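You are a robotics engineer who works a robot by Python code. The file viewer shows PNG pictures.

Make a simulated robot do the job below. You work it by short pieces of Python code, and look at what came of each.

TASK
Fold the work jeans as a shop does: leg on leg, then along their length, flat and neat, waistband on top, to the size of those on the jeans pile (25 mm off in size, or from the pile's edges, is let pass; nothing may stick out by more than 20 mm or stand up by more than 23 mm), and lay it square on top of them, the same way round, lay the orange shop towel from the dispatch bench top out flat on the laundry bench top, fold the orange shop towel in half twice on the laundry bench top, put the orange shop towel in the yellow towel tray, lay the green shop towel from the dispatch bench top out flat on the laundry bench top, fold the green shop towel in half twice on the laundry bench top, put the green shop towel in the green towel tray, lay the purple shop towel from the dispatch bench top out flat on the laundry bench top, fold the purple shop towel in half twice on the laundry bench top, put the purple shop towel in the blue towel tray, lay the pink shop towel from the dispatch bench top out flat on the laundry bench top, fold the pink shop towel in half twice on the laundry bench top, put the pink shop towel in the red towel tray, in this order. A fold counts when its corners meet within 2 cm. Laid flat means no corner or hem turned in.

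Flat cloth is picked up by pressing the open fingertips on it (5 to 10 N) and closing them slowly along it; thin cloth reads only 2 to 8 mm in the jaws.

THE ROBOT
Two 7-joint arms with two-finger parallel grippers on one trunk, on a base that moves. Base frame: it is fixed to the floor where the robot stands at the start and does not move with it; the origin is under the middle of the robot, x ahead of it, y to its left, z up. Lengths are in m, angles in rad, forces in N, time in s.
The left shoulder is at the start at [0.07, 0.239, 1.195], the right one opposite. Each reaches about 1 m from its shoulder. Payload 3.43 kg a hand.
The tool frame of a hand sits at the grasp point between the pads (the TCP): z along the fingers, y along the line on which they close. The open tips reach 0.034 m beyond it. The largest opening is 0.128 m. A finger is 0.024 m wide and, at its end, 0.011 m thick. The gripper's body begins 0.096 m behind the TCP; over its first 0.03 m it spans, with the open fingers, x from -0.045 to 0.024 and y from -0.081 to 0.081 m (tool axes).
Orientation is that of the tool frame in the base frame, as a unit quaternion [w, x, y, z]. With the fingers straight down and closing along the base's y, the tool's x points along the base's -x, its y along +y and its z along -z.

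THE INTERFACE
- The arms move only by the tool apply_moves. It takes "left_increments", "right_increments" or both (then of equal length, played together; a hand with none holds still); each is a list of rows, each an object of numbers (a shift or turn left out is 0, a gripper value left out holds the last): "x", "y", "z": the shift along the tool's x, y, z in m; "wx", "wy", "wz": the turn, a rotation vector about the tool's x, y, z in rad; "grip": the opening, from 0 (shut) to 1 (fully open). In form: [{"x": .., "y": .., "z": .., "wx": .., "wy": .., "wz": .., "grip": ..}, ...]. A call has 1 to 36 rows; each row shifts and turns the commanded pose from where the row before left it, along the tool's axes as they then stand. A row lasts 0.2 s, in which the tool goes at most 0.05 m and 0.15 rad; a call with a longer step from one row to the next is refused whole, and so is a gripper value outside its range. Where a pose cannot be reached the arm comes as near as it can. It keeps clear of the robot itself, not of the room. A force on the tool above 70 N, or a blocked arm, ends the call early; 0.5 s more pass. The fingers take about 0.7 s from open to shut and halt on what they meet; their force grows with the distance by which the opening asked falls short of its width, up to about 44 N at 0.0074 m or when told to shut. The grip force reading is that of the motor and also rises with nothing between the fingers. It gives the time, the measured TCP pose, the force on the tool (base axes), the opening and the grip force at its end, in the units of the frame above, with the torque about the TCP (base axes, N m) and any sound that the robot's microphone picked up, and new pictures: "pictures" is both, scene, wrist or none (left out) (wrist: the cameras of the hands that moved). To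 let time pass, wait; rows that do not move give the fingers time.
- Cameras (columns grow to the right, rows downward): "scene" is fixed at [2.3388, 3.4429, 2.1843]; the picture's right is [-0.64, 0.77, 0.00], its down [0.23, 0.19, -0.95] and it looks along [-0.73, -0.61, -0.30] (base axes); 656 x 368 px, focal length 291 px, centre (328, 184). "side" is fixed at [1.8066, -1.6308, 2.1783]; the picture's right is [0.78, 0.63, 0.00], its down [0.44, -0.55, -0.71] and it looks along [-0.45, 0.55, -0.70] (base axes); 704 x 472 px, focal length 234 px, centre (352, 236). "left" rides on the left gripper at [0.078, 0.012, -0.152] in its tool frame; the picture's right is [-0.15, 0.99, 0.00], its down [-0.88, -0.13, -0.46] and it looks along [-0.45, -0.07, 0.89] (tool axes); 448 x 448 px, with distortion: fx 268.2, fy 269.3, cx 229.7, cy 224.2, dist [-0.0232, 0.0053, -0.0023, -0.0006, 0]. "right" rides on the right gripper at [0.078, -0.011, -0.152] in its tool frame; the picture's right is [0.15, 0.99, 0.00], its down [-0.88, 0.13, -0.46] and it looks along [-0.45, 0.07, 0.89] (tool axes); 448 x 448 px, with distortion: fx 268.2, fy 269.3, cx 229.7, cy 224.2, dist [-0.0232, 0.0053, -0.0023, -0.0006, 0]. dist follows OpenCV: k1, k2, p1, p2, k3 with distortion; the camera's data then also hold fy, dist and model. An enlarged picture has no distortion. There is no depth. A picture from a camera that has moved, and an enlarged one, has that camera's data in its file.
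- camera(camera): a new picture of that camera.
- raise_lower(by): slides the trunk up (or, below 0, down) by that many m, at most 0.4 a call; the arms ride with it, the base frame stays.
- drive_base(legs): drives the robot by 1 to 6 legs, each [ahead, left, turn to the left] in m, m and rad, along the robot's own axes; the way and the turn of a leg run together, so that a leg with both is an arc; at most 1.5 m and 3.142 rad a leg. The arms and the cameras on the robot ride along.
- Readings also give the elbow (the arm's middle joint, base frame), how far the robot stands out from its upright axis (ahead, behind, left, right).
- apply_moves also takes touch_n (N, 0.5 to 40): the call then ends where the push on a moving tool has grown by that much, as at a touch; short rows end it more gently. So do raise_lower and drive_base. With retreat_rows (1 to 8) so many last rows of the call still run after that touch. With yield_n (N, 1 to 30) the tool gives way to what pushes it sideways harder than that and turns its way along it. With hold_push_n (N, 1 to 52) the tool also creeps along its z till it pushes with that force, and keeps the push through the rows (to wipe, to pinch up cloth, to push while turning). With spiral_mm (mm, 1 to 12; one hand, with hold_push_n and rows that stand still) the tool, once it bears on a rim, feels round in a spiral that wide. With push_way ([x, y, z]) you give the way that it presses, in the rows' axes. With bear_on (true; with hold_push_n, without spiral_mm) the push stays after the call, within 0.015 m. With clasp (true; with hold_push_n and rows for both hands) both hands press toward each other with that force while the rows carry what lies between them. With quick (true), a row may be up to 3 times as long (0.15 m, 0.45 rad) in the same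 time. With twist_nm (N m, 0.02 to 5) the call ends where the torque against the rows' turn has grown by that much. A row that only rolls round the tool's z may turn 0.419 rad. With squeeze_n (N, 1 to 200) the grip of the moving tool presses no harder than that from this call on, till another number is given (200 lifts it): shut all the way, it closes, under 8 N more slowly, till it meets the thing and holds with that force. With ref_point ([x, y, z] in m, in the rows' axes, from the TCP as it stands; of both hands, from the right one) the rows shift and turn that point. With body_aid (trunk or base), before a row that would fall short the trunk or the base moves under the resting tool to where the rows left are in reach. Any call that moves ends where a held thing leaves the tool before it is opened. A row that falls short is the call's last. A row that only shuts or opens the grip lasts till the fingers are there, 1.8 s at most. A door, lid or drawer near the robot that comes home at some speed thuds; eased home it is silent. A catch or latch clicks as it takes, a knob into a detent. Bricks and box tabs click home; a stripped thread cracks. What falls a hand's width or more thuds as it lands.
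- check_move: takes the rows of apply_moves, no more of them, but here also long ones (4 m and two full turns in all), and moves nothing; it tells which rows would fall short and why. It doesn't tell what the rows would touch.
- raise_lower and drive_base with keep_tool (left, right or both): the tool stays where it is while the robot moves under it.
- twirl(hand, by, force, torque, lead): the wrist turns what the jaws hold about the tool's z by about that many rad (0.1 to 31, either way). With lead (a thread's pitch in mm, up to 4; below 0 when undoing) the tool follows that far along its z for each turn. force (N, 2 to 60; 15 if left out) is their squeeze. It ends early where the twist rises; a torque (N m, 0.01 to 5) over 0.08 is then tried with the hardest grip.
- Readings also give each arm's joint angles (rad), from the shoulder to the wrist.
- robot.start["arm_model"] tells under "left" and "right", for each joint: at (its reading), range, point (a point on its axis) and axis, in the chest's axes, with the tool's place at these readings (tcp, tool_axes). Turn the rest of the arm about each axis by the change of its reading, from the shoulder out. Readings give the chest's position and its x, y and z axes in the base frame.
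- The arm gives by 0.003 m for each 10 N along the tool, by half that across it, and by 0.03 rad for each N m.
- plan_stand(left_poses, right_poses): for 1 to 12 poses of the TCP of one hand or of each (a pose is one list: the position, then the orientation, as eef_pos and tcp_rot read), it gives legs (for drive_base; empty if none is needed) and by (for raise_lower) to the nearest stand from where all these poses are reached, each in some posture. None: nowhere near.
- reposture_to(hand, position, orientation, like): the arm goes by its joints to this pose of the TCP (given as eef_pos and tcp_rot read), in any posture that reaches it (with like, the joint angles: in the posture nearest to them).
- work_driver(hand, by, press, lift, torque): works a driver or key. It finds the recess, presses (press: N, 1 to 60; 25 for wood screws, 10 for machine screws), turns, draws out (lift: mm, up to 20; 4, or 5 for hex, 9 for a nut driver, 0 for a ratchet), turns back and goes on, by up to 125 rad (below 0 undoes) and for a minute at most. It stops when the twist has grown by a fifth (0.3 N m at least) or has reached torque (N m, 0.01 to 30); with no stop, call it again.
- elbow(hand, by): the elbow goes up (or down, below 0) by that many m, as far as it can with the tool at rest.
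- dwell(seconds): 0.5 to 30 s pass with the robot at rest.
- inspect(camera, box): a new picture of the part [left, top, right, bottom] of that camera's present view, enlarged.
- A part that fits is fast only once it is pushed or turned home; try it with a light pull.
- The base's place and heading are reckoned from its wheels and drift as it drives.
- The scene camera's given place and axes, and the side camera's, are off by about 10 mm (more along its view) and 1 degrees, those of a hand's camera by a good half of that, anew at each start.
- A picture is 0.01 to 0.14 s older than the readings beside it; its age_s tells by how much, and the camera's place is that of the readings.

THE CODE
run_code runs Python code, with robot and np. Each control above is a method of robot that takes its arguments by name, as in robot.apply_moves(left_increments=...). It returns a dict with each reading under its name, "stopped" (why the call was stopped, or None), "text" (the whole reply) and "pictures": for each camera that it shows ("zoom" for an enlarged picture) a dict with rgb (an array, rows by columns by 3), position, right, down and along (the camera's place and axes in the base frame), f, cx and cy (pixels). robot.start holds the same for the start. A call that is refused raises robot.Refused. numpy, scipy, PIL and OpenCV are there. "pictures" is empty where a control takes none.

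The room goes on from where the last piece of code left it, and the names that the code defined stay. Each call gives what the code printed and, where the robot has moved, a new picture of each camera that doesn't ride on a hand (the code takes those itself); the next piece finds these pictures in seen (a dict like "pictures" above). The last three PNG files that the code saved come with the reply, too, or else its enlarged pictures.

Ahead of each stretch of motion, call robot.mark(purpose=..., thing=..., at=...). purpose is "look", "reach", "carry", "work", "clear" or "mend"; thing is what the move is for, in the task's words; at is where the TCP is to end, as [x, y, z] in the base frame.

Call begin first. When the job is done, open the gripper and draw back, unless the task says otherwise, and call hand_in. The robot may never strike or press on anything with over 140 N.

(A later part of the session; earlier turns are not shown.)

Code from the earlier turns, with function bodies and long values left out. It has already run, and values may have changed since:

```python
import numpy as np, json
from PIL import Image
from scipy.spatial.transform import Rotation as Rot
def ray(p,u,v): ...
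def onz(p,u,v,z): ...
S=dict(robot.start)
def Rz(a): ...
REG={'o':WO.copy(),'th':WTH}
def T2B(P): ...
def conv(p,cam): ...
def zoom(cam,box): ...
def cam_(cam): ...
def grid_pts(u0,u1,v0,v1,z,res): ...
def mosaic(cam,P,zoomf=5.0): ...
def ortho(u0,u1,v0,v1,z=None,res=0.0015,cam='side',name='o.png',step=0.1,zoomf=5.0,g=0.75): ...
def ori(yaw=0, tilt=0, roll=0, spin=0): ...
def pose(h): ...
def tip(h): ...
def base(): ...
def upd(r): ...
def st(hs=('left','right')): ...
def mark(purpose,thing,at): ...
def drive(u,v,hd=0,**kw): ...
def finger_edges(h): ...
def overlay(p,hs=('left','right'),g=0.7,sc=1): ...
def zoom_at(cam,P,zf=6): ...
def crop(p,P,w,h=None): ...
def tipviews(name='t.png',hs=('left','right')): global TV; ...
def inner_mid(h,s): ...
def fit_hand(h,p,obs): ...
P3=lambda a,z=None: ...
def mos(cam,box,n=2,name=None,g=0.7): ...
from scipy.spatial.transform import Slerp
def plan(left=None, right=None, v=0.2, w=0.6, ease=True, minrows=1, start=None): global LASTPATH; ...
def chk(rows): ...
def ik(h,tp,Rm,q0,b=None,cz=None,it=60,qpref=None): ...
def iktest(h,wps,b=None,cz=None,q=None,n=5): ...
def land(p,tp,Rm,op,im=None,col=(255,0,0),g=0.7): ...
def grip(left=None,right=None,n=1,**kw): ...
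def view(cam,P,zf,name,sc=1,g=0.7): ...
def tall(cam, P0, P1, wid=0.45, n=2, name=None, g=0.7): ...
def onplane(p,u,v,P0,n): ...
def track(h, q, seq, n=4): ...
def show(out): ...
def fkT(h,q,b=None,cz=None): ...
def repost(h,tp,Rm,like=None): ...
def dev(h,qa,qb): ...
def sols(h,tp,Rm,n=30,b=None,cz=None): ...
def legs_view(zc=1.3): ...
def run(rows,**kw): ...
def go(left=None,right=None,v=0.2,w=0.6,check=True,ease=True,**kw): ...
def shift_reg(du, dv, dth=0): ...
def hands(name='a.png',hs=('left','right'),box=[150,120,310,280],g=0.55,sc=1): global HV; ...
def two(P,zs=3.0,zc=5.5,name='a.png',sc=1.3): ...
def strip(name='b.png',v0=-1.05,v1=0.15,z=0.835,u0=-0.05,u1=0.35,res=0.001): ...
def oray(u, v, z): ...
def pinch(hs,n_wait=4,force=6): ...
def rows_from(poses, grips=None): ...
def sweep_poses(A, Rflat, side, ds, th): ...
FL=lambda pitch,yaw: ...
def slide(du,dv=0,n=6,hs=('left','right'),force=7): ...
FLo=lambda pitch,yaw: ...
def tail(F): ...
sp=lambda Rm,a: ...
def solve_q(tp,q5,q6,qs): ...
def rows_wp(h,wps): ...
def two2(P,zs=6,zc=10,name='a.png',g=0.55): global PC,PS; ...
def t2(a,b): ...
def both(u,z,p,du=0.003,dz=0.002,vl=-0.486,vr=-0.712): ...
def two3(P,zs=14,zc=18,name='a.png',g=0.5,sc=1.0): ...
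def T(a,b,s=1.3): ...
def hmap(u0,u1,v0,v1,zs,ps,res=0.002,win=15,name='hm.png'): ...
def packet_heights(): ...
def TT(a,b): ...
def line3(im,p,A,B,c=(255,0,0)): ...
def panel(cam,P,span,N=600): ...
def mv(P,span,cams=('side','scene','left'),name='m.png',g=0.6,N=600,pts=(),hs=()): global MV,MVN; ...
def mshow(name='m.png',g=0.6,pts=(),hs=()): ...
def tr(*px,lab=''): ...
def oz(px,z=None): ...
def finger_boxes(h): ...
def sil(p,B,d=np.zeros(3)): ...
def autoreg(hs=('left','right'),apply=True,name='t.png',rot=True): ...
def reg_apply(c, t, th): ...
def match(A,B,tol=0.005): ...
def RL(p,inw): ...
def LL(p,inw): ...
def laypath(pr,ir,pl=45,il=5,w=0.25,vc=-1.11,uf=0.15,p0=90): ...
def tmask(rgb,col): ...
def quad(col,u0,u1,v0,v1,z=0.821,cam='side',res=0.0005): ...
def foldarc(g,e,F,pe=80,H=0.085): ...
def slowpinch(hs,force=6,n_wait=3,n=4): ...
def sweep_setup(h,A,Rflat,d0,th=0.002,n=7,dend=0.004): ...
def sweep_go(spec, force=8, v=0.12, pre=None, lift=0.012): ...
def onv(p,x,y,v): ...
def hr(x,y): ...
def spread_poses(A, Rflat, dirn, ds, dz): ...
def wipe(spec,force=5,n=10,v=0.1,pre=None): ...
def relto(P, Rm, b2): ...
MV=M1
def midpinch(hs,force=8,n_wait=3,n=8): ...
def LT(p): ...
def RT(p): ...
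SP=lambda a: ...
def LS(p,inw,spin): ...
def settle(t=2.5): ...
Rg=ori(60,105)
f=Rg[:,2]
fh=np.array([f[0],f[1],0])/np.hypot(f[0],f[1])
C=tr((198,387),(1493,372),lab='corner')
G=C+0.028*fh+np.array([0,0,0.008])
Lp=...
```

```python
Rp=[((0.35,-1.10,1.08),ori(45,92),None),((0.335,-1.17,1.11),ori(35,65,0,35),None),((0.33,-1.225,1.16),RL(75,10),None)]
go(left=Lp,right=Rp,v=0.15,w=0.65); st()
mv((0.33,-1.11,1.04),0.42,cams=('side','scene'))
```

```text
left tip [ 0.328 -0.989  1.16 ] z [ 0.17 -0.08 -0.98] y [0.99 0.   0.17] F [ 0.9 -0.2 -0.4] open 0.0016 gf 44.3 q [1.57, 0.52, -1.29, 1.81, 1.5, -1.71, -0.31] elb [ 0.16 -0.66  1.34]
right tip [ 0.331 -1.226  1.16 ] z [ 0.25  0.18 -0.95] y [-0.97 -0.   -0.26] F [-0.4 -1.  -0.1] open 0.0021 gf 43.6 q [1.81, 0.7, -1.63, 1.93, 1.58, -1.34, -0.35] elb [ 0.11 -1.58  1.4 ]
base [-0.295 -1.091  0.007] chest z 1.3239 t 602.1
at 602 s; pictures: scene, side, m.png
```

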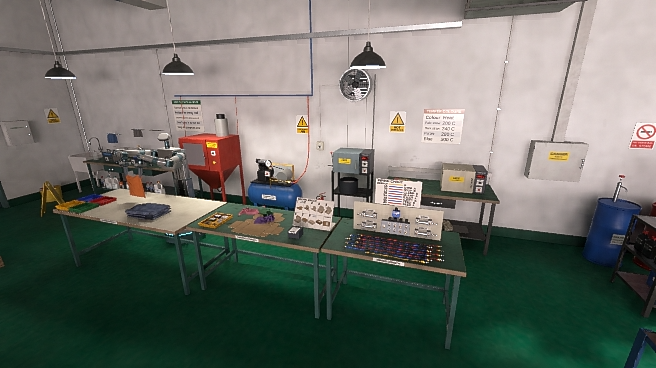

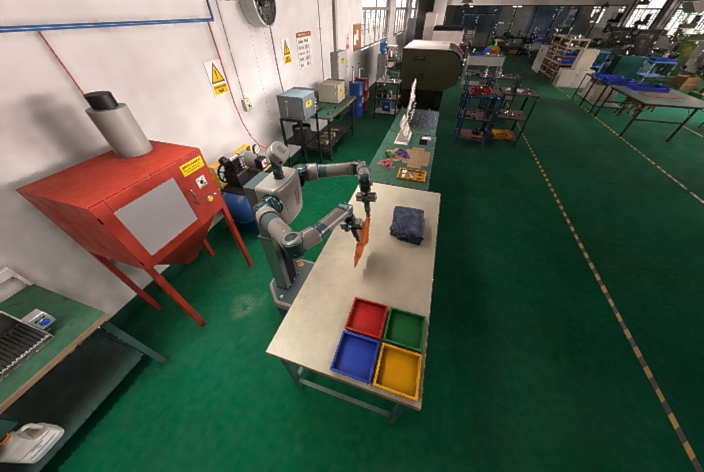

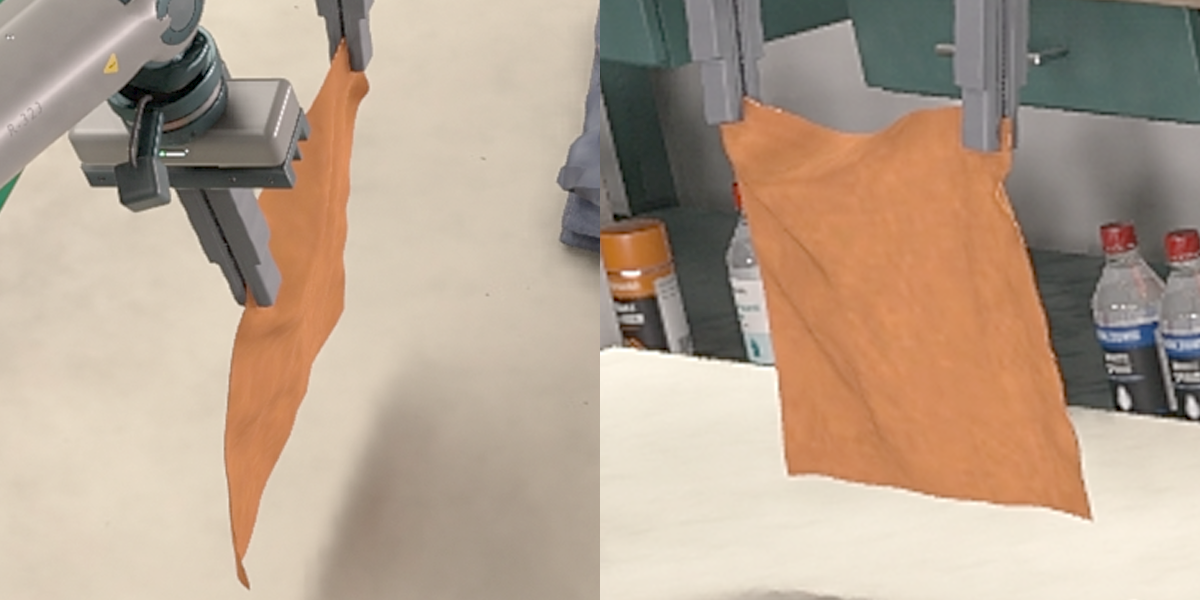

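```python
mark('work','orange shop towel',(0.18,-1.11,0.865))
def two_h(P,w=0.256,vc=-1.11,il=3,ir=8):
    return [((u,vc+w/2,z),LL(p,il),None) for u,z,p in P],[((u,vc-w/2,z),RL(p,ir),None) for u,z,p in P]
P1=[(0.22,1.14,85),(0.145,1.115,88),(0.16,1.075,90),(0.22,1.01,90),(0.30,0.945,88)]
P2=[(0.25,0.925,70),(0.19,0.87,55),(0.175,0.838,48)]
L_,R_=two_h(P1+P2); print(chk(plan(left=L_,right=R_))['text'])
L_,R_=two_h(P1); go(left=L_,right=R_,v=0.12); st()
mv((0.22,-1.11,0.86),0.42,cams=('side','scene'))
hands('h.png',box=[0,0,448,448],g=0.6,sc=1.4)
```

```text
every row is in reach
left tip [ 0.301 -0.984  0.945] z [ 0.04 -0.05 -1.  ] y [ 1.   -0.    0.04] F [ 0.3 -1.5 -1.4] open 0.0016 gf 44.4 q [1.28, 0.52, -1.45, 1.77, 1.3, -1.53, -0.35] elb [ 0.14 -0.66  1.22]
right tip [ 0.299 -1.238  0.942] z [ 0.03  0.14 -0.99] y [-1.   -0.   -0.03] F [-0.9  1.3  0.5] open 0.0021 gf 43.7 q [1.5, 0.66, -1.78, 1.82, 1.47, -1.2, -0.4] elb [ 0.13 -1.56  1.3 ]
base [-0.295 -1.091  0.007] chest z 1.3254 t 607.3
at 607 s; pictures: scene, side, m.png, h.png
```

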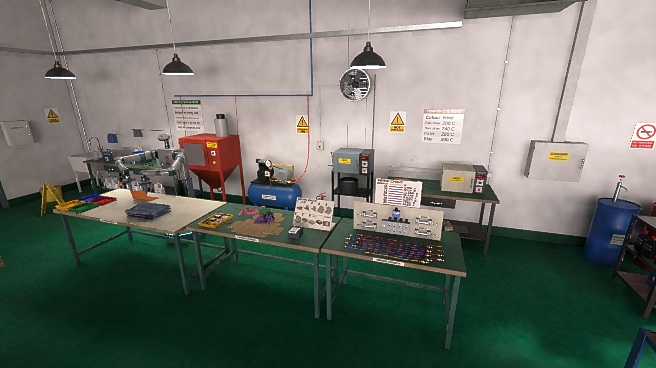

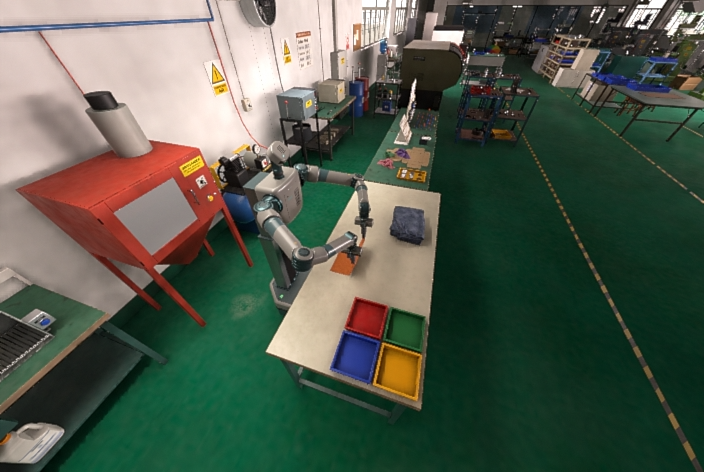

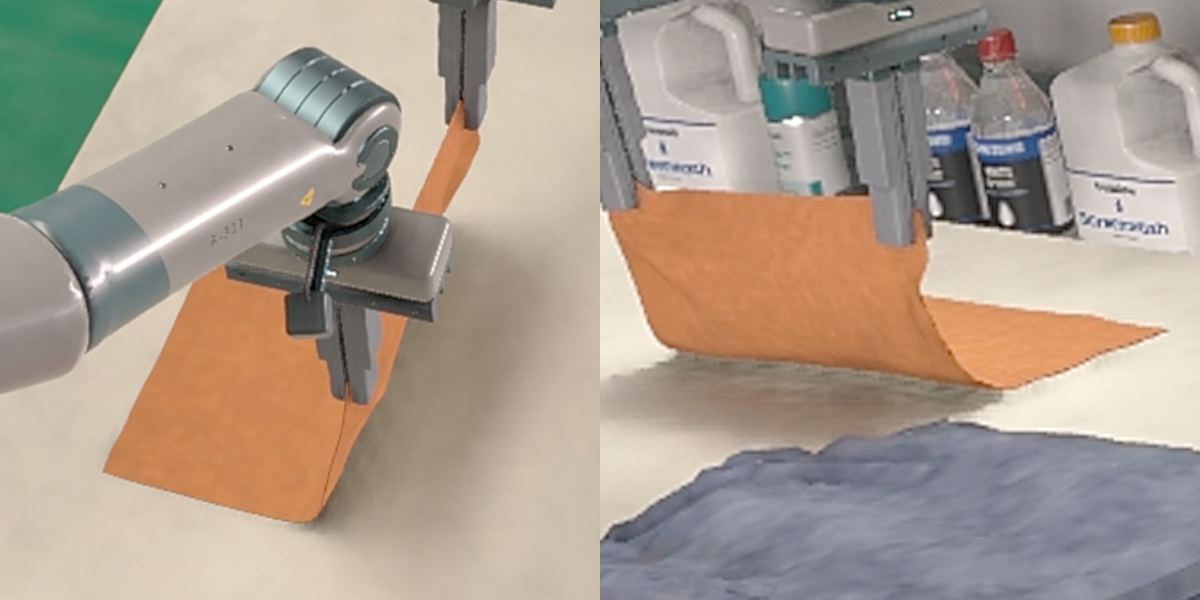

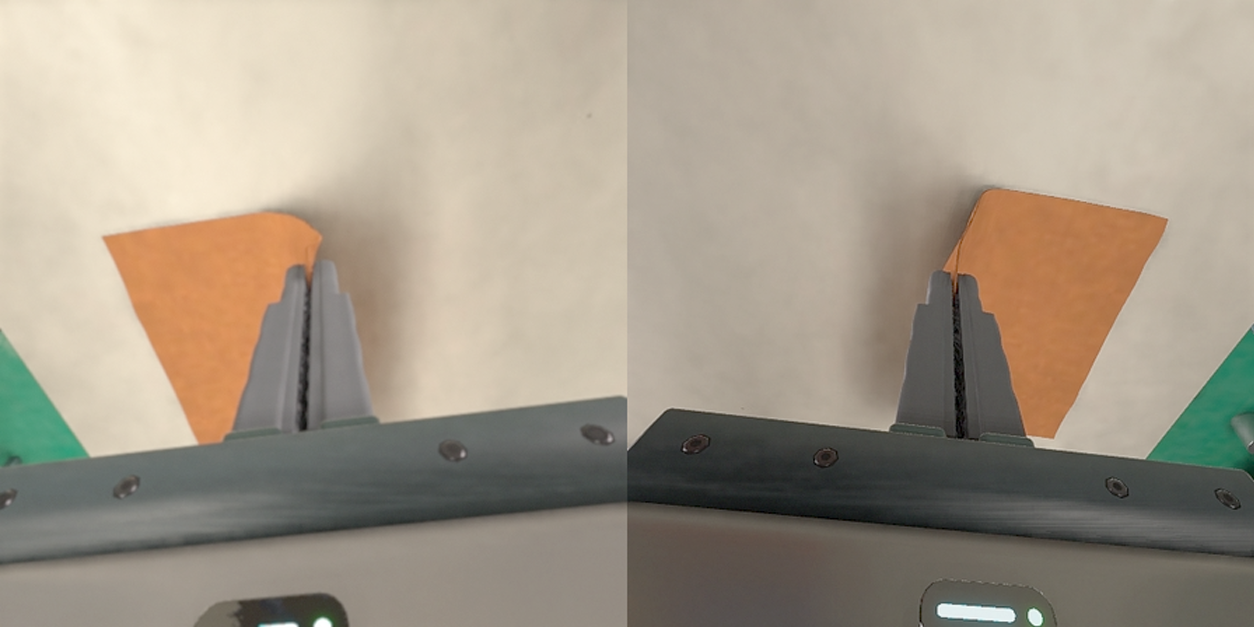

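```python
NL=onz(HV['left'],103/1.4,237/1.4,0.821); NR=onz(HV['right'],1168/1.4-448,219/1.4,0.821); print(np.round(NL,4),np.round(NR,4),np.round(oz((104,471),0.821),4),np.round(oz((1168,330),0.821),4))
def inclamp(h,p,x,y):
    o,d=ray(p,x,y); T_=tip(h); Rm=pose(h)[1]; X=o+d*((T_-o)@Rm[:,1])/(d@Rm[:,1]); return np.round(Rm.T@(X-T_),4)
mv(tip('left')+[0,0,0.01],0.08,cams=('scene',),N=400,name='m1.png'); a=MV[0]
mv(tip('right')+[0,0,0.01],0.08,cams=('scene',),N=400,name='m2.png'); b_=MV[0]
Image.fromarray(np.hstack([overlay(a,('left',)),overlay(b_,('right',))])).save('m.png')
```

```text
[ 0.1309 -0.9709  0.821 ] [ 0.1286 -1.2619  0.821 ] [ 0.131  -1.2636  0.821 ] [ 0.132  -0.9716  0.821 ]
at 607 s; pictures: m1.png, m2.png, m.png
```

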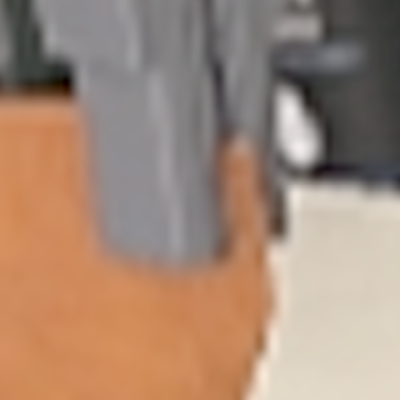

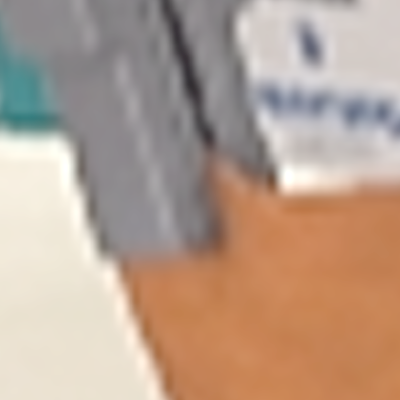

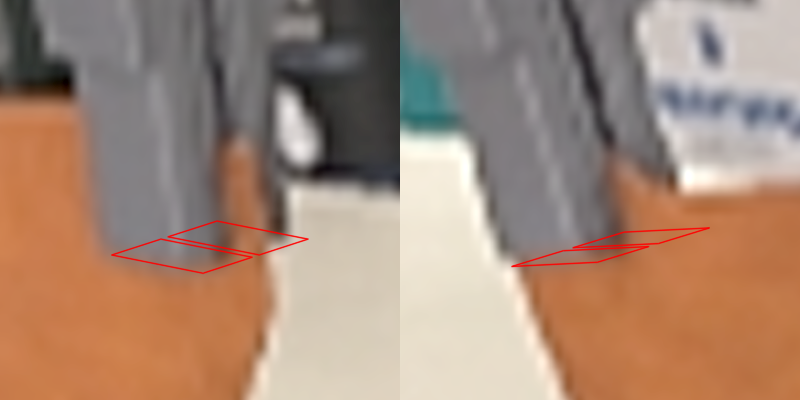

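```python
eL=np.array([0.160,-0.991,0.838]); eR=np.array([0.153,-1.246,0.838])
go(left=[((0.25,-0.988,0.922),LL(72,3),None),(eL+[0.02,0,0.03],LL(55,3),None),(eL,LL(48,3),None)],right=[((0.247,-1.243,0.922),RL(72,8),None),(eR+[0.02,0,0.03],RL(55,8),None),(eR,RL(48,8),None)],v=0.11)
hands('h0.png',box=[100,60,360,320],g=0.6,sc=1.2)
mark('clear','orange shop towel',(0.2,-1.3,0.95))
go(left=[(eL+[0.002,0,0.002],None,0.018),(eL+[-0.022,0.018,0.014],LL(53,4),0.03),(eL+[-0.01,0.04,0.045],LL(62,5),0.04),((0.22,-0.93,0.93),LL(72,5),0.04)],
   right=[(eR+[0.002,0,0.002],None,0.018),(eR+[-0.02,-0.018,0.014],RL(53,8),0.03),(eR+[-0.008,-0.04,0.045],RL(62,8),0.04),((0.2,-1.3,0.93),RL(75,8),0.045)],v=[0.05,0.09,0.12,0.16])
st()
ortho(0.08,0.32,-1.32,-0.93,z=0.823,res=0.0004,name='o.png',step=0.02)
hands('h.png',box=[60,60,400,400],g=0.6,sc=1.4)
```

```text
left tip [ 0.22  -0.928  0.928] z [ 0.31 -0.08 -0.95] y [0.95 0.   0.31] F [-0.7  0.3  0.4] open 0.0398 gf 0.1 q [1.24, 0.77, -1.63, 2.27, 0.89, -1.41, -0.03] elb [ 0.08 -0.57  1.22]
right tip [ 0.2   -1.3    0.932] z [ 0.26  0.14 -0.96] y [-0.97  0.   -0.26] F [-0.8 -0.1  0.6] open 0.0452 gf 0.0 q [1.48, 0.93, -1.91, 2.31, 0.97, -1.14, -0.06] elb [ 0.05 -1.65  1.29]
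base [-0.295 -1.091  0.007] chest z 1.3262 t 612.6
at 613 s; pictures: scene, side, h0.png, o.png, h.png
```

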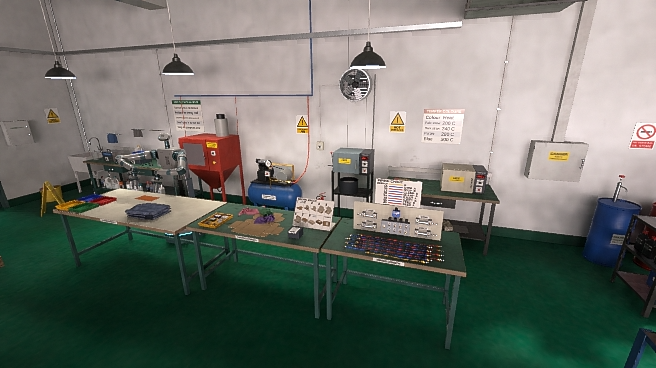

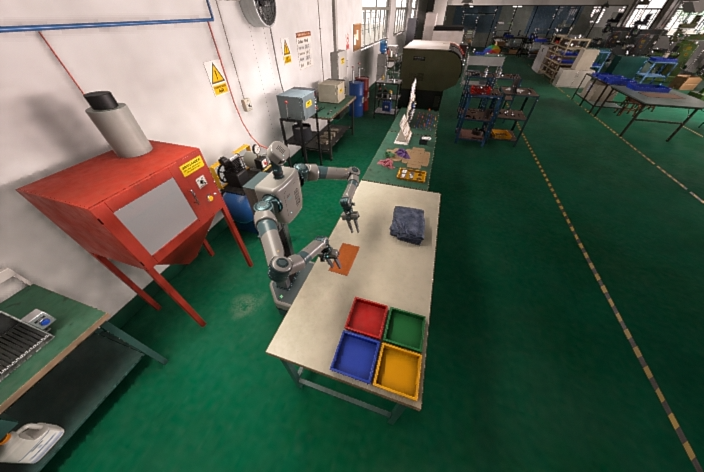

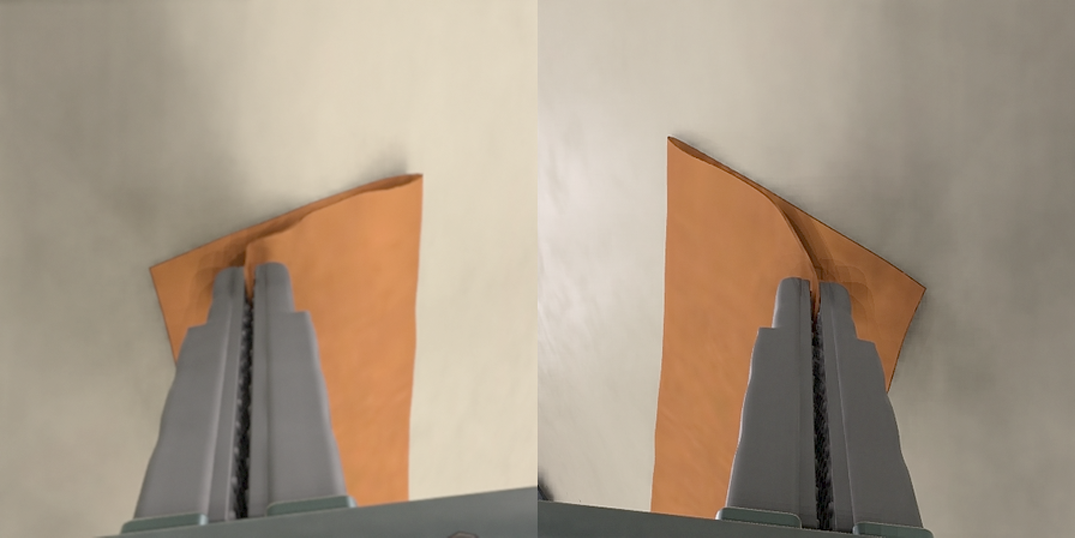

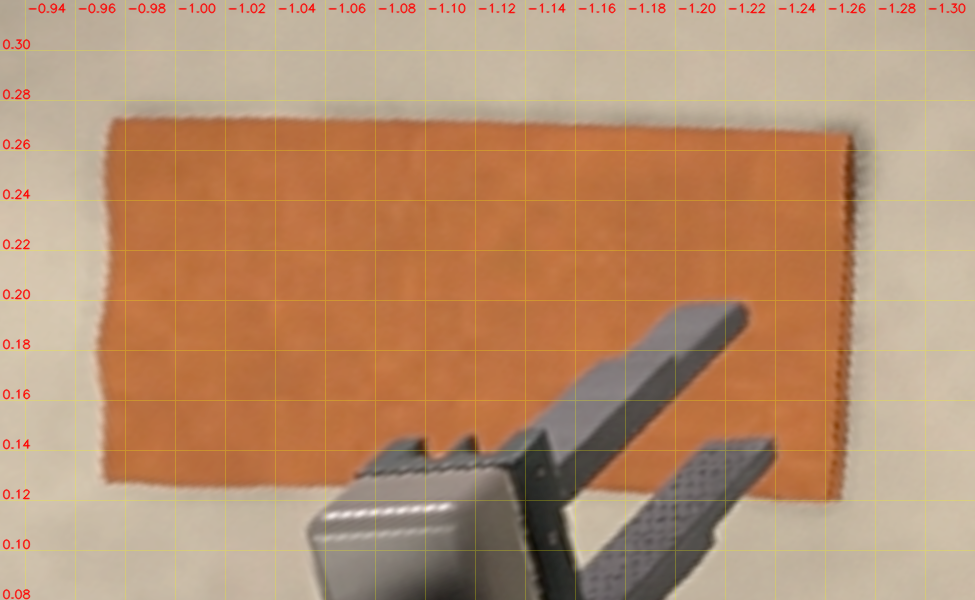

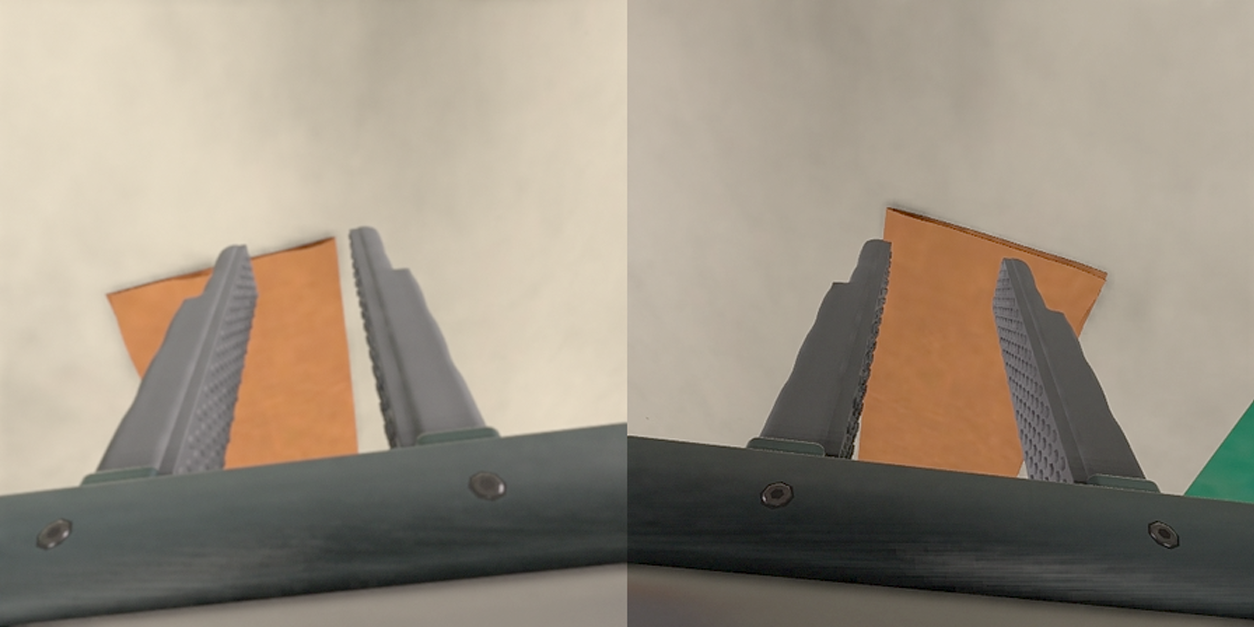

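```python
import inspect as _ins
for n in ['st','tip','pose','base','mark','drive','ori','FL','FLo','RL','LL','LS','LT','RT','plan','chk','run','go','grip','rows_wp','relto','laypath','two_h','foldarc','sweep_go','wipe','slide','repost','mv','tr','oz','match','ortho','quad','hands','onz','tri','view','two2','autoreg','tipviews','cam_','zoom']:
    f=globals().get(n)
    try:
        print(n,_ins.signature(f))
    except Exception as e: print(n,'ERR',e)
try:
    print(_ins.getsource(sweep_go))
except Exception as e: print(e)
st()
```

```text
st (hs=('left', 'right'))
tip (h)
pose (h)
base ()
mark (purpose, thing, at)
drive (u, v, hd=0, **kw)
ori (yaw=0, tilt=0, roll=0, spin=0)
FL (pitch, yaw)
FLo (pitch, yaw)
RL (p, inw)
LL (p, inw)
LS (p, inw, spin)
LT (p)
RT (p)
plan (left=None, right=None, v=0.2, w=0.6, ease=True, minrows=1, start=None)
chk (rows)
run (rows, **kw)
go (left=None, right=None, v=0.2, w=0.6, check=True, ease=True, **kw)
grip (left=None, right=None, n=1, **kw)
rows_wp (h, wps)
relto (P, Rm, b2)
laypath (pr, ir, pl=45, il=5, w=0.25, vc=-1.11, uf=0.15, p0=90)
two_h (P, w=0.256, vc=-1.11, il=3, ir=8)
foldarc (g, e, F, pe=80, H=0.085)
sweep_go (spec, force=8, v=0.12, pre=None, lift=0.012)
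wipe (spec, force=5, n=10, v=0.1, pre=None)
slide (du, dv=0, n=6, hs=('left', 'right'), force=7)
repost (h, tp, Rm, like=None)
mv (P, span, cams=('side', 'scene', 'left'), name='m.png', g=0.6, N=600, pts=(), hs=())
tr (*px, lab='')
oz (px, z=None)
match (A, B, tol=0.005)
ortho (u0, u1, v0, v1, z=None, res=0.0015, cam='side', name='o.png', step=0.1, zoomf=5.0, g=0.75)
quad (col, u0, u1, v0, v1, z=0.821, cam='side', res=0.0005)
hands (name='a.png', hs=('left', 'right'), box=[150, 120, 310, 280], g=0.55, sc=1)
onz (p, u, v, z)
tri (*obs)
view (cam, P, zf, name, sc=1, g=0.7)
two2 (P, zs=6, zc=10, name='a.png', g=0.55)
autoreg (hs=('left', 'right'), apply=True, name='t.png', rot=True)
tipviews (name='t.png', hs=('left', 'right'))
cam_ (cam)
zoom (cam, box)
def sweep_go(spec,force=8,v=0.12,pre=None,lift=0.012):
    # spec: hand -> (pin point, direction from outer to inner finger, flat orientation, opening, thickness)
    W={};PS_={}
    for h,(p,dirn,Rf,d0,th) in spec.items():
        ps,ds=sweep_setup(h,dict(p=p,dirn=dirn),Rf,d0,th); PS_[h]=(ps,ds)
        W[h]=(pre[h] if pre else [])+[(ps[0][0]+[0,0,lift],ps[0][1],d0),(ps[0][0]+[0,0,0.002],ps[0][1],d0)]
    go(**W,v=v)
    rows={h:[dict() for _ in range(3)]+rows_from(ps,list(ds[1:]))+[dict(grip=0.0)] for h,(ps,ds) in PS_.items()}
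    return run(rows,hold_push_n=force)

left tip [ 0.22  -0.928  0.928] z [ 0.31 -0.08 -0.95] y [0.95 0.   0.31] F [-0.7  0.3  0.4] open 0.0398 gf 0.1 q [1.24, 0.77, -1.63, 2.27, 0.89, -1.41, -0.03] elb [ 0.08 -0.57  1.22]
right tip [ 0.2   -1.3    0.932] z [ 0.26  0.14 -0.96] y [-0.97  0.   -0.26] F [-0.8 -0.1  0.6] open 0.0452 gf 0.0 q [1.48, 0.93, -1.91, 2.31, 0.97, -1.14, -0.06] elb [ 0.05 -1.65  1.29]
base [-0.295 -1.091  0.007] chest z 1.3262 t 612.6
at 613 s; pictures: none, as the robot has not moved
```

```python
ortho(-0.05,0.88,-1.92,-0.75,res=0.0012)
mv((0.2,-1.12,0.83),0.5,cams=('side','left','right'))
```

```text
at 613 s; pictures: o.png, m.png
```

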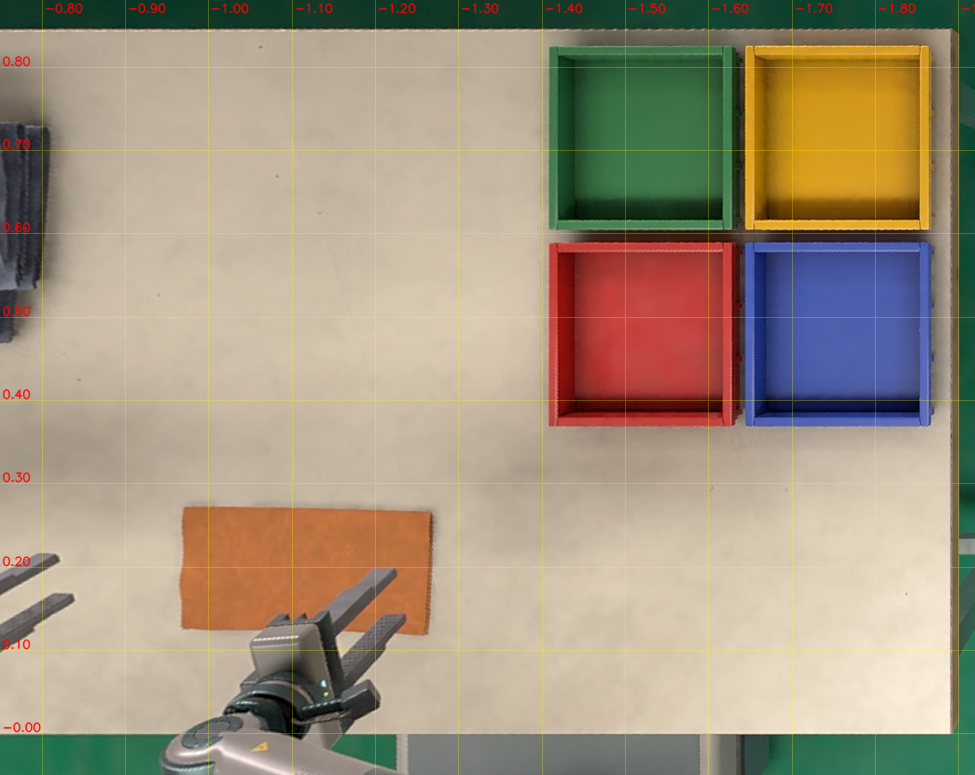

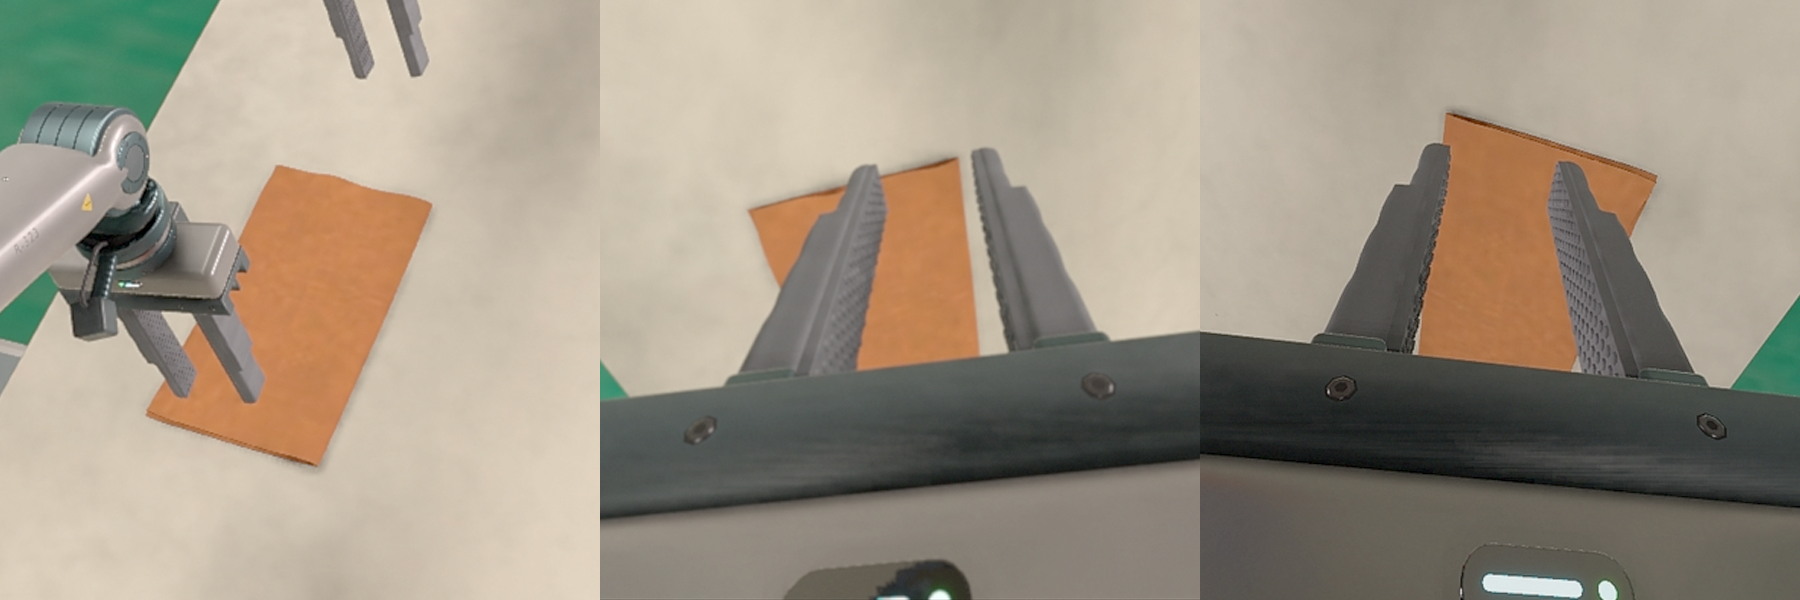

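```python
print({k:v for k,v in S.items() if 'stands' in k or 'out' in k})
def testpath(h,wps,b2,v=0.3):
    W=[relto(p,R_,b2)+(None,) for p,R_ in wps]
    rows=plan(**{h:W},v=v,w=0.7); c=chk(rows)['text']; return len(rows[h]),c[:330]
for b2 in [(-0.45,-1.09,0),(-0.45,-0.95,0),(-0.40,-0.90,0),(-0.50,-0.95,0)]:
    for pe in (110,125):
        vc=-1.15
        wps=[((0.197,-1.12,0.86),FL(90,90)),((0.197,-1.12,0.822),FL(90,90)),((0.118,vc,0.822),FL(90,0)),((0.08,vc,0.88),FL(75,0)),((-0.06,vc,0.85),FL(25,0)),((-0.005,vc,0.818),FL(12,0)),((0.03,vc,0.89),FL(40,0)),((0.116,vc,0.925),FL(80,0)),((0.2,vc,0.89),FL(pe-5,0)),((0.237,vc,0.832),FL(pe,0)),((0.27,vc,0.87),FL(pe,0))]
        print(b2,pe,testpath('right',wps,b2))
```

```text
{'stands out': [0.55, 0.299, 0.584, 0.642], "left joints allow a turn about the tool's z of": [3.491, -3.665], "right joints allow a turn about the tool's z of": [3.316, -3.316], 'right hand out of reach, approached as far as the arm can': 'row 4 (row 4: joint 2 at its end (1 is at the shoulder); short by 0.009 m and 0.017 rad)', 'left hand out of reach, approached as far as the arm can': "row 3 (row 3: the arm would meet the robot's body; short by 0.004 m and 0.035 rad)"}
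(-0.45, -1.09, 0) 110 (69, 'right hand would fall short: row 34, 35 (row 34: the arm is stretched; short by 0.015 m and 0.017 rad; the last pose is in reach with the trunk moved by -0.15 m; with body_aid the robot looks for a place from which the rows are in reach)')
(-0.45, -1.09, 0) 125 (50, 'right hand would fall short: row 24, 25 (row 24: the arm is stretched; short by 0.02 m and 0.07 rad; no clear posture reaches the last pose from here; it does with the base 0.2 m ahead and 0.0 to the left; with body_aid the robot looks for a place from which the rows are in reach)')
(-0.45, -0.95, 0) 110 (69, 'right hand would fall short: row 35 (row 35: the arm is stretched; short by 0.017 m and 0.0 rad; the last pose is in reach with the trunk moved by -0.05 m; with body_aid the robot looks for a place from which the rows are in reach)')
(-0.45, -0.95, 0) 125 (50, 'right hand would fall short: row 24, 25 (row 24: the arm is stretched; short by 0.007 m and 0.017 rad; no clear posture reaches the last pose from here; it does with the base 0.1 m ahead and 0.0 to the left and the trunk moved by -0.15; with body_aid the robot looks for a place from which the rows are in reach)')
(-0.4, -0.9, 0) 110 (69, 'right hand would fall short: row 20, 21, 22, 23, 24, 27, 28, 29, 30 (row 20: joint 4 at its end (1 is at the shoulder); short by 0.003 m and 0.017 rad; another posture of the arm reaches the last pose; with body_aid the robot looks for a place from which the rows are in reach)')
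(-0.4, -0.9, 0) 125 (50, 'right hand would fall short: row 14, 15, 16, 19, 20, 21, 25 (row 14: joint 4 at its end (1 is at the shoulder); short by 0.008 m and 0.035 rad; the last pose is in reach with the trunk moved by -0.1 m; with body_aid the robot looks for a place from which the rows are in reach)')
(-0.5, -0.95, 0) 110 (69, 'right hand would fall short: row 34, 35 (row 34: the arm is stretched; short by 0.037 m and 0.052 rad; no clear posture reaches the last pose from here; it does with the base 0.1 m ahead and 0.0 to the left and the trunk moved by -0.15; it does with the tool turned by [0.192, -0.489, 0.0] rad about the base axes; with body_aid t')
(-0.5, -0.95, 0) 125 (50, 'right hand would fall short: row 24, 25 (row 24: the arm is stretched; short by 0.036 m and 0.122 rad; no clear posture reaches the last pose from here; it does with the base 0.2 m ahead and 0.0 to the left; with body_aid the robot looks for a place from which the rows are in reach)')
at 613 s; pictures: scene, side
```

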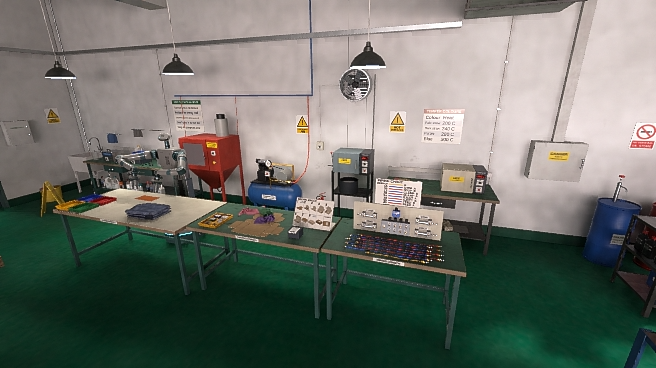

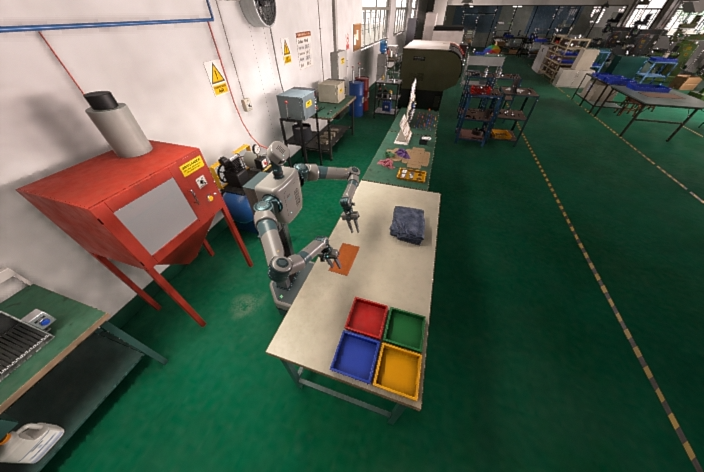

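```python
for b2 in [(-0.42,-1.09,0),(-0.40,-1.09,0),(-0.38,-1.09,0),(-0.42,-1.15,0),(-0.38,-1.15,0),(-0.40,-1.20,0)]:
    for pe in (112,122):
        vc=-1.12
        wps=[((0.197,-1.12,0.86),FL(90,90)),((0.197,-1.12,0.822),FL(90,90)),((0.118,vc,0.822),FL(90,0)),((0.08,vc,0.88),FL(75,0)),((-0.06,vc,0.85),FL(25,0)),((-0.005,vc,0.818),FL(12,0)),((0.03,vc,0.89),FL(40,0)),((0.116,vc,0.925),FL(80,0)),((0.2,vc,0.89),FL(pe-5,0)),((0.237,vc,0.832),FL(pe,0)),((0.26,vc,0.865),FL(pe-4,0))]
        n,c=testpath('right',wps,b2); print(b2,pe,n,c[:170])
print(robot.start['arm_model']['right'])
```

```text
(-0.42, -1.09, 0) 112 48 every row is in reach
(-0.42, -1.09, 0) 122 50 right hand would fall short: row 25 (row 25: the arm is stretched; short by 0.035 m and 0.0 rad; the last pose is in reach with the trunk moved by -0.2 m; with body_aid t
(-0.4, -1.09, 0) 112 48 right hand would fall short: row 15, 16, 17, 18 (row 15: joint 3, 6 at its end (1 is at the shoulder); short by 0.004 m and 0.017 rad; another posture of the arm reaches 
(-0.4, -1.09, 0) 122 50 right hand would fall short: row 16, 17, 18, 19, 25 (row 16: joint 3, 6 at its end (1 is at the shoulder); short by 0.037 m and 0.227 rad; the last pose is in reach with 
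(-0.38, -1.09, 0) 112 48 right hand would fall short: row 15, 16, 17, 18 (row 15: joint 3, 6 at its end (1 is at the shoulder); short by 0.009 m and 0.052 rad; another posture of the arm reaches 
(-0.38, -1.09, 0) 122 50 right hand would fall short: row 16, 17, 18, 19 (row 16: joint 3, 6 at its end (1 is at the shoulder); short by 0.042 m and 0.262 rad; another posture of the arm reaches 
(-0.42, -1.15, 0) 112 48 right hand would fall short: row 16, 17, 18 (row 16: joint 2, 3, 6 at its end (1 is at the shoulder); short by 0.026 m and 0.192 rad; the last pose is in reach with the t
(-0.42, -1.15, 0) 122 50 right hand would fall short: row 16, 17, 18, 24, 25 (row 16: joint 2, 3, 6 at its end (1 is at the shoulder); short by 0.02 m and 0.122 rad; no clear posture reaches the 
(-0.38, -1.15, 0) 112 48 right hand would fall short: row 16, 17, 18 (row 16: joint 2, 6 at its end (1 is at the shoulder); short by 0.038 m and 0.279 rad; another posture of the arm reaches the 
(-0.38, -1.15, 0) 122 50 right hand would fall short: row 16, 17, 18, 25 (row 16: joint 2, 6 at its end (1 is at the shoulder); short by 0.033 m and 0.209 rad; the last pose is in reach with the 
(-0.4, -1.2, 0) 112 48 right hand would fall short: row 16, 17, 18, 24 (row 16: joint 2, 6 at its end (1 is at the shoulder); short by 0.033 m and 0.244 rad; the last pose is in reach with the 
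(-0.4, -1.2, 0) 122 50 right hand would fall short: row 16, 17, 18, 24, 25 (row 16: joint 2, 6 at its end (1 is at the shoulder); short by 0.028 m and 0.175 rad; no clear posture reaches the la
{'at': [-0.17383, 2.13558, 0.38101, 2.08497, -1.00601, 1.4392, -2.50612], 'range': [[-1.15192, 2.96706], [-0.40143, 2.56563], [-2.56563, 2.56563], [0.03491, 2.51327], [-2.86234, 2.86234], [-2.00713, 2.00713], [-3.00197, 3.00197]], 'point': [[0.0657, -0.1613, 0.0009], [0.0657, -0.2374, 0.001], [0.0774, -0.3459, 0.069], [0.1362, -0.5924, 0.2325], [0.2403, -0.5498, 0.2362], [0.423, -0.4151, 0.207], [0.4233, -0.4153, 0.152]], 'axis': [[0.0, -1.0, 0.0017], [-0.9855, 0.0003, 0.1694], [0.0907, -0.8438, 0.5289], [-0.2336, 0.4982, 0.835], [0.7984, 0.5885, -0.1277], [-0.5938, 0.8046, -0.0052], [0.0059, -0.0021, -1.0]], 'slides': [False, False, False, False, False, False, False], 'tcp': [0.4244, -0.4156, -0.029], 'tool_axes': [[-1.0, -0.0004, -0.0059], [-0.0004, 1.0, -0.0021], [0.0059, -0.0021, -1.0]]}
at 613 s; pictures: scene, side
```

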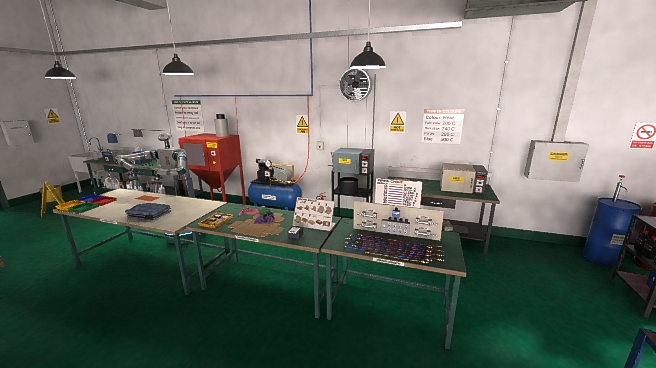

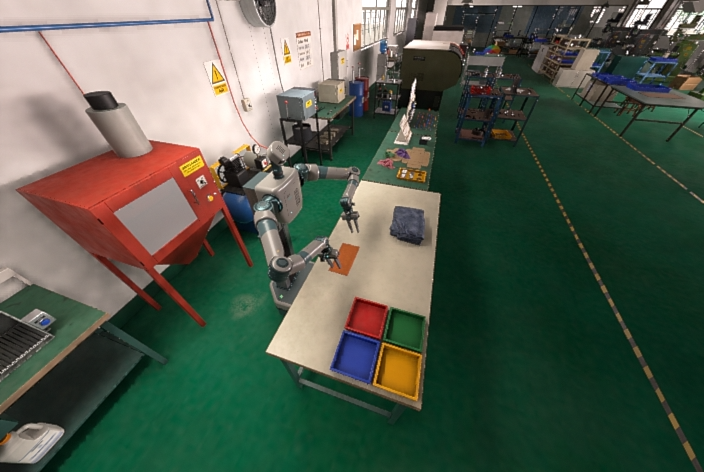

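```python
Q=quad('orange',0.05,0.35,-1.35,-0.9); print({k:np.round(v,3) for k,v in Q.items()})
C=np.array([0.1965,-1.121])
mark('reach','orange shop towel',(C[0],C[1],0.86))
drive(-0.435,-1.091,0)
ya=-1.2
go(right=[((0.17,-1.17,0.90),FL(87,60),0.09),((C[0],C[1],0.855),FL(90,90+ya),0.11),((C[0],C[1],0.829),FL(90,90+ya),0.11)],v=0.15,w=0.7)
st()
mv((0.2,-1.12,0.83),0.45,cams=('side','scene','right'),hs=('right',))
```

```text
{'FL': array([ 0.271, -0.974]), 'FR': array([ 0.265, -1.269]), 'NR': array([ 0.12 , -1.264]), 'NL': array([ 0.128, -0.971])}
left tip [ 0.081 -0.93   0.928] z [ 0.31 -0.09 -0.95] y [0.95 0.   0.31] F [ 0.5 -0.2  0.4] open 0.0398 gf 0.0 q [1.25, 0.77, -1.62, 2.27, 0.9, -1.41, -0.04] elb [-0.06 -0.57  1.22]
right tip [ 0.196 -1.121  0.831] z [ 0.    0.01 -1.  ] y [-0.02 -1.   -0.01] F [-0.5  0.3 -0.6] open 0.1099 gf 0.1 q [1.43, 0.22, -1.98, 1.38, 1.51, -1.11, -1.92] elb [ 0.05 -1.39  1.25]
base [-0.438 -1.09   0.003] chest z 1.325 t 618.4
at 618 s; pictures: scene, side, m.png
```

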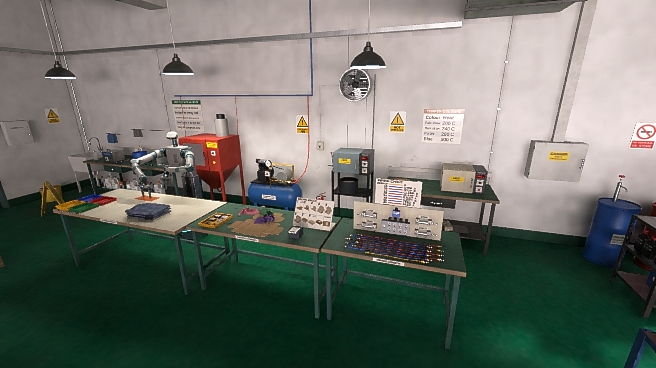

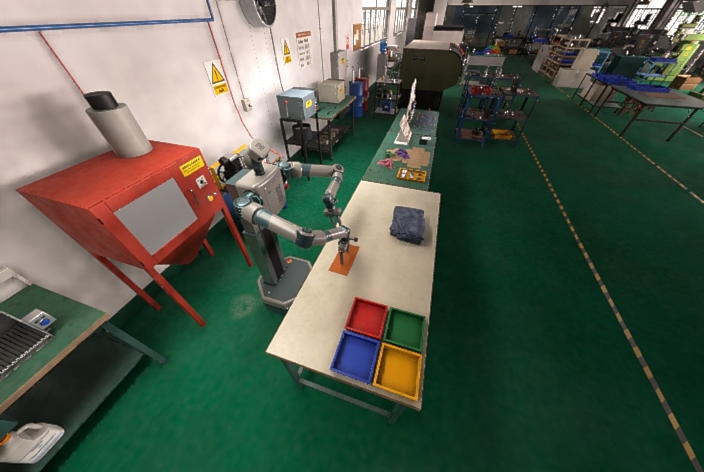

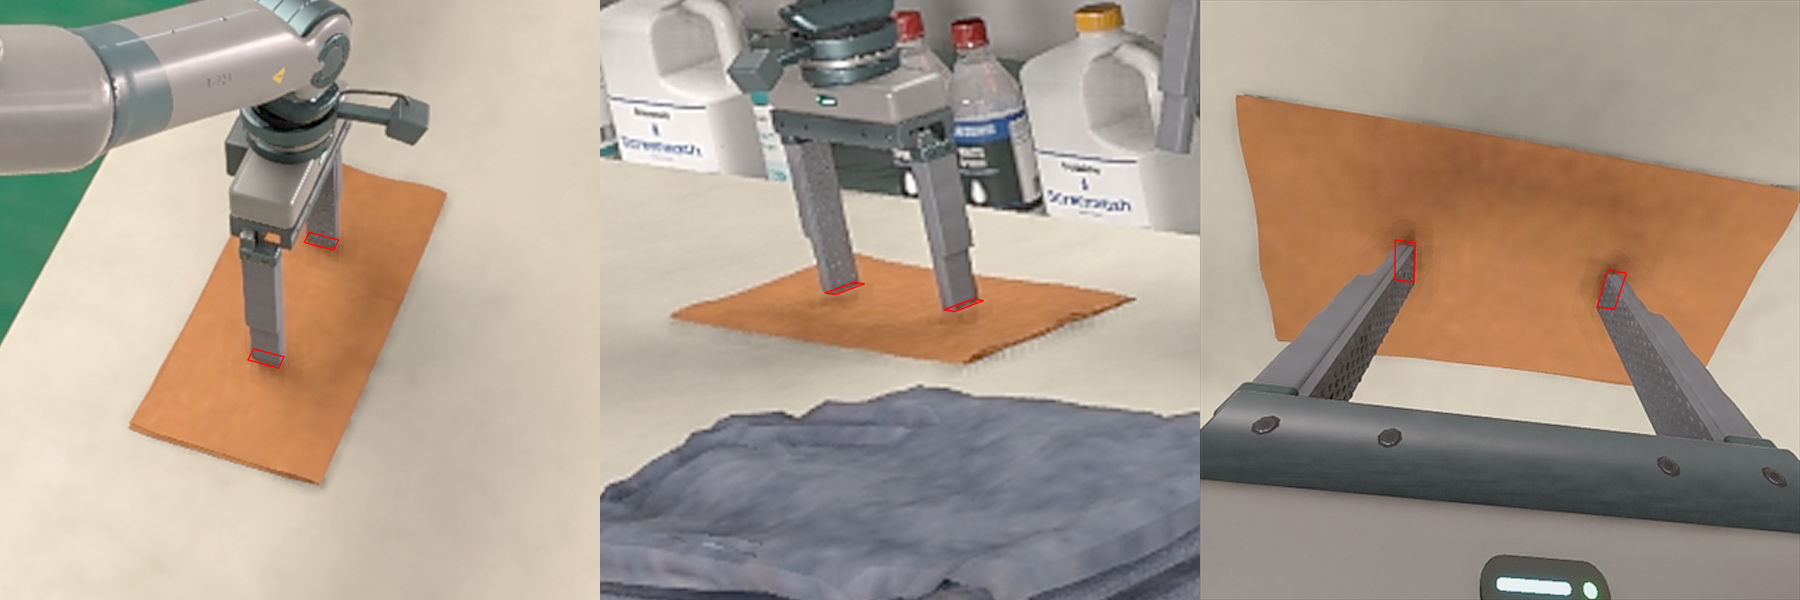

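```python
def shove(h,tp,Rm,n,force=6,settle=3):
    # slide/turn what lies under the open fingertips; tp: (u,v) of the tip at the end
    a=tip(h); Ra=pose(h)[1]; Rl=Ra.copy()
    ax=np.cross(Ra[:,2],[0,0,-1.]); Rl=Rot.from_rotvec(ax).as_matrix()@Ra
    ps=[(a,Ra)]+[(a,Rl)]*settle
    sl=Slerp([0,1],Rot.from_matrix(np.array([Rl,Rm])))
    for s in np.linspace(0,1,n+1)[1:]: ps.append((a+s*(np.array([tp[0],tp[1],a[2]])-a),sl(s).as_matrix()))
    r=run({h:rows_from(ps)+[dict(),dict()]},hold_push_n=force)
    print('F',np.round(Rz(-REG['th'])@np.array(S[h+'_contact_force']),1),'T',np.round(Rz(-REG['th'])@np.array(S[[k for k in S if k.startswith(h) and 'torque' in k][0]]),2),'tip',np.round(tip(h),4))
    return r
mark('work','orange shop towel',(0.117,-1.12,0.823))
shove('right',(0.18,-1.121),FL(90,65),5,force=6,settle=4)
mv((0.2,-1.12,0.83),0.42,cams=('side','scene','right'))
```

```text
Traceback (most recent call last):
  File "code220", line 13, in <module>
    shove('right',(0.18,-1.121),FL(90,65),5,force=6,settle=4)
    ~~~~~^^^^^^^^^^^^^^^^^^^^^^^^^^^^^^^^^^^^^^^^^^^^^^^^^^^^
  File "code220", line 10, in shove
    print('F',np.round(Rz(-REG['th'])@np.array(S[h+'_contact_force']),1),'T',np.round(Rz(-REG['th'])@np.array(S[[k for k in S if k.startswith(h) and 'torque' in k][0]]),2),'tip',np.round(tip(h),4))
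                                                                                                                ~~~~~~~~~~~~~~~~~~~~~~~~~~~~~~~~~~~~~~~~~~~~~~~~~~~^^^
IndexError: list index out of range
at 621 s; pictures: scene, side
```

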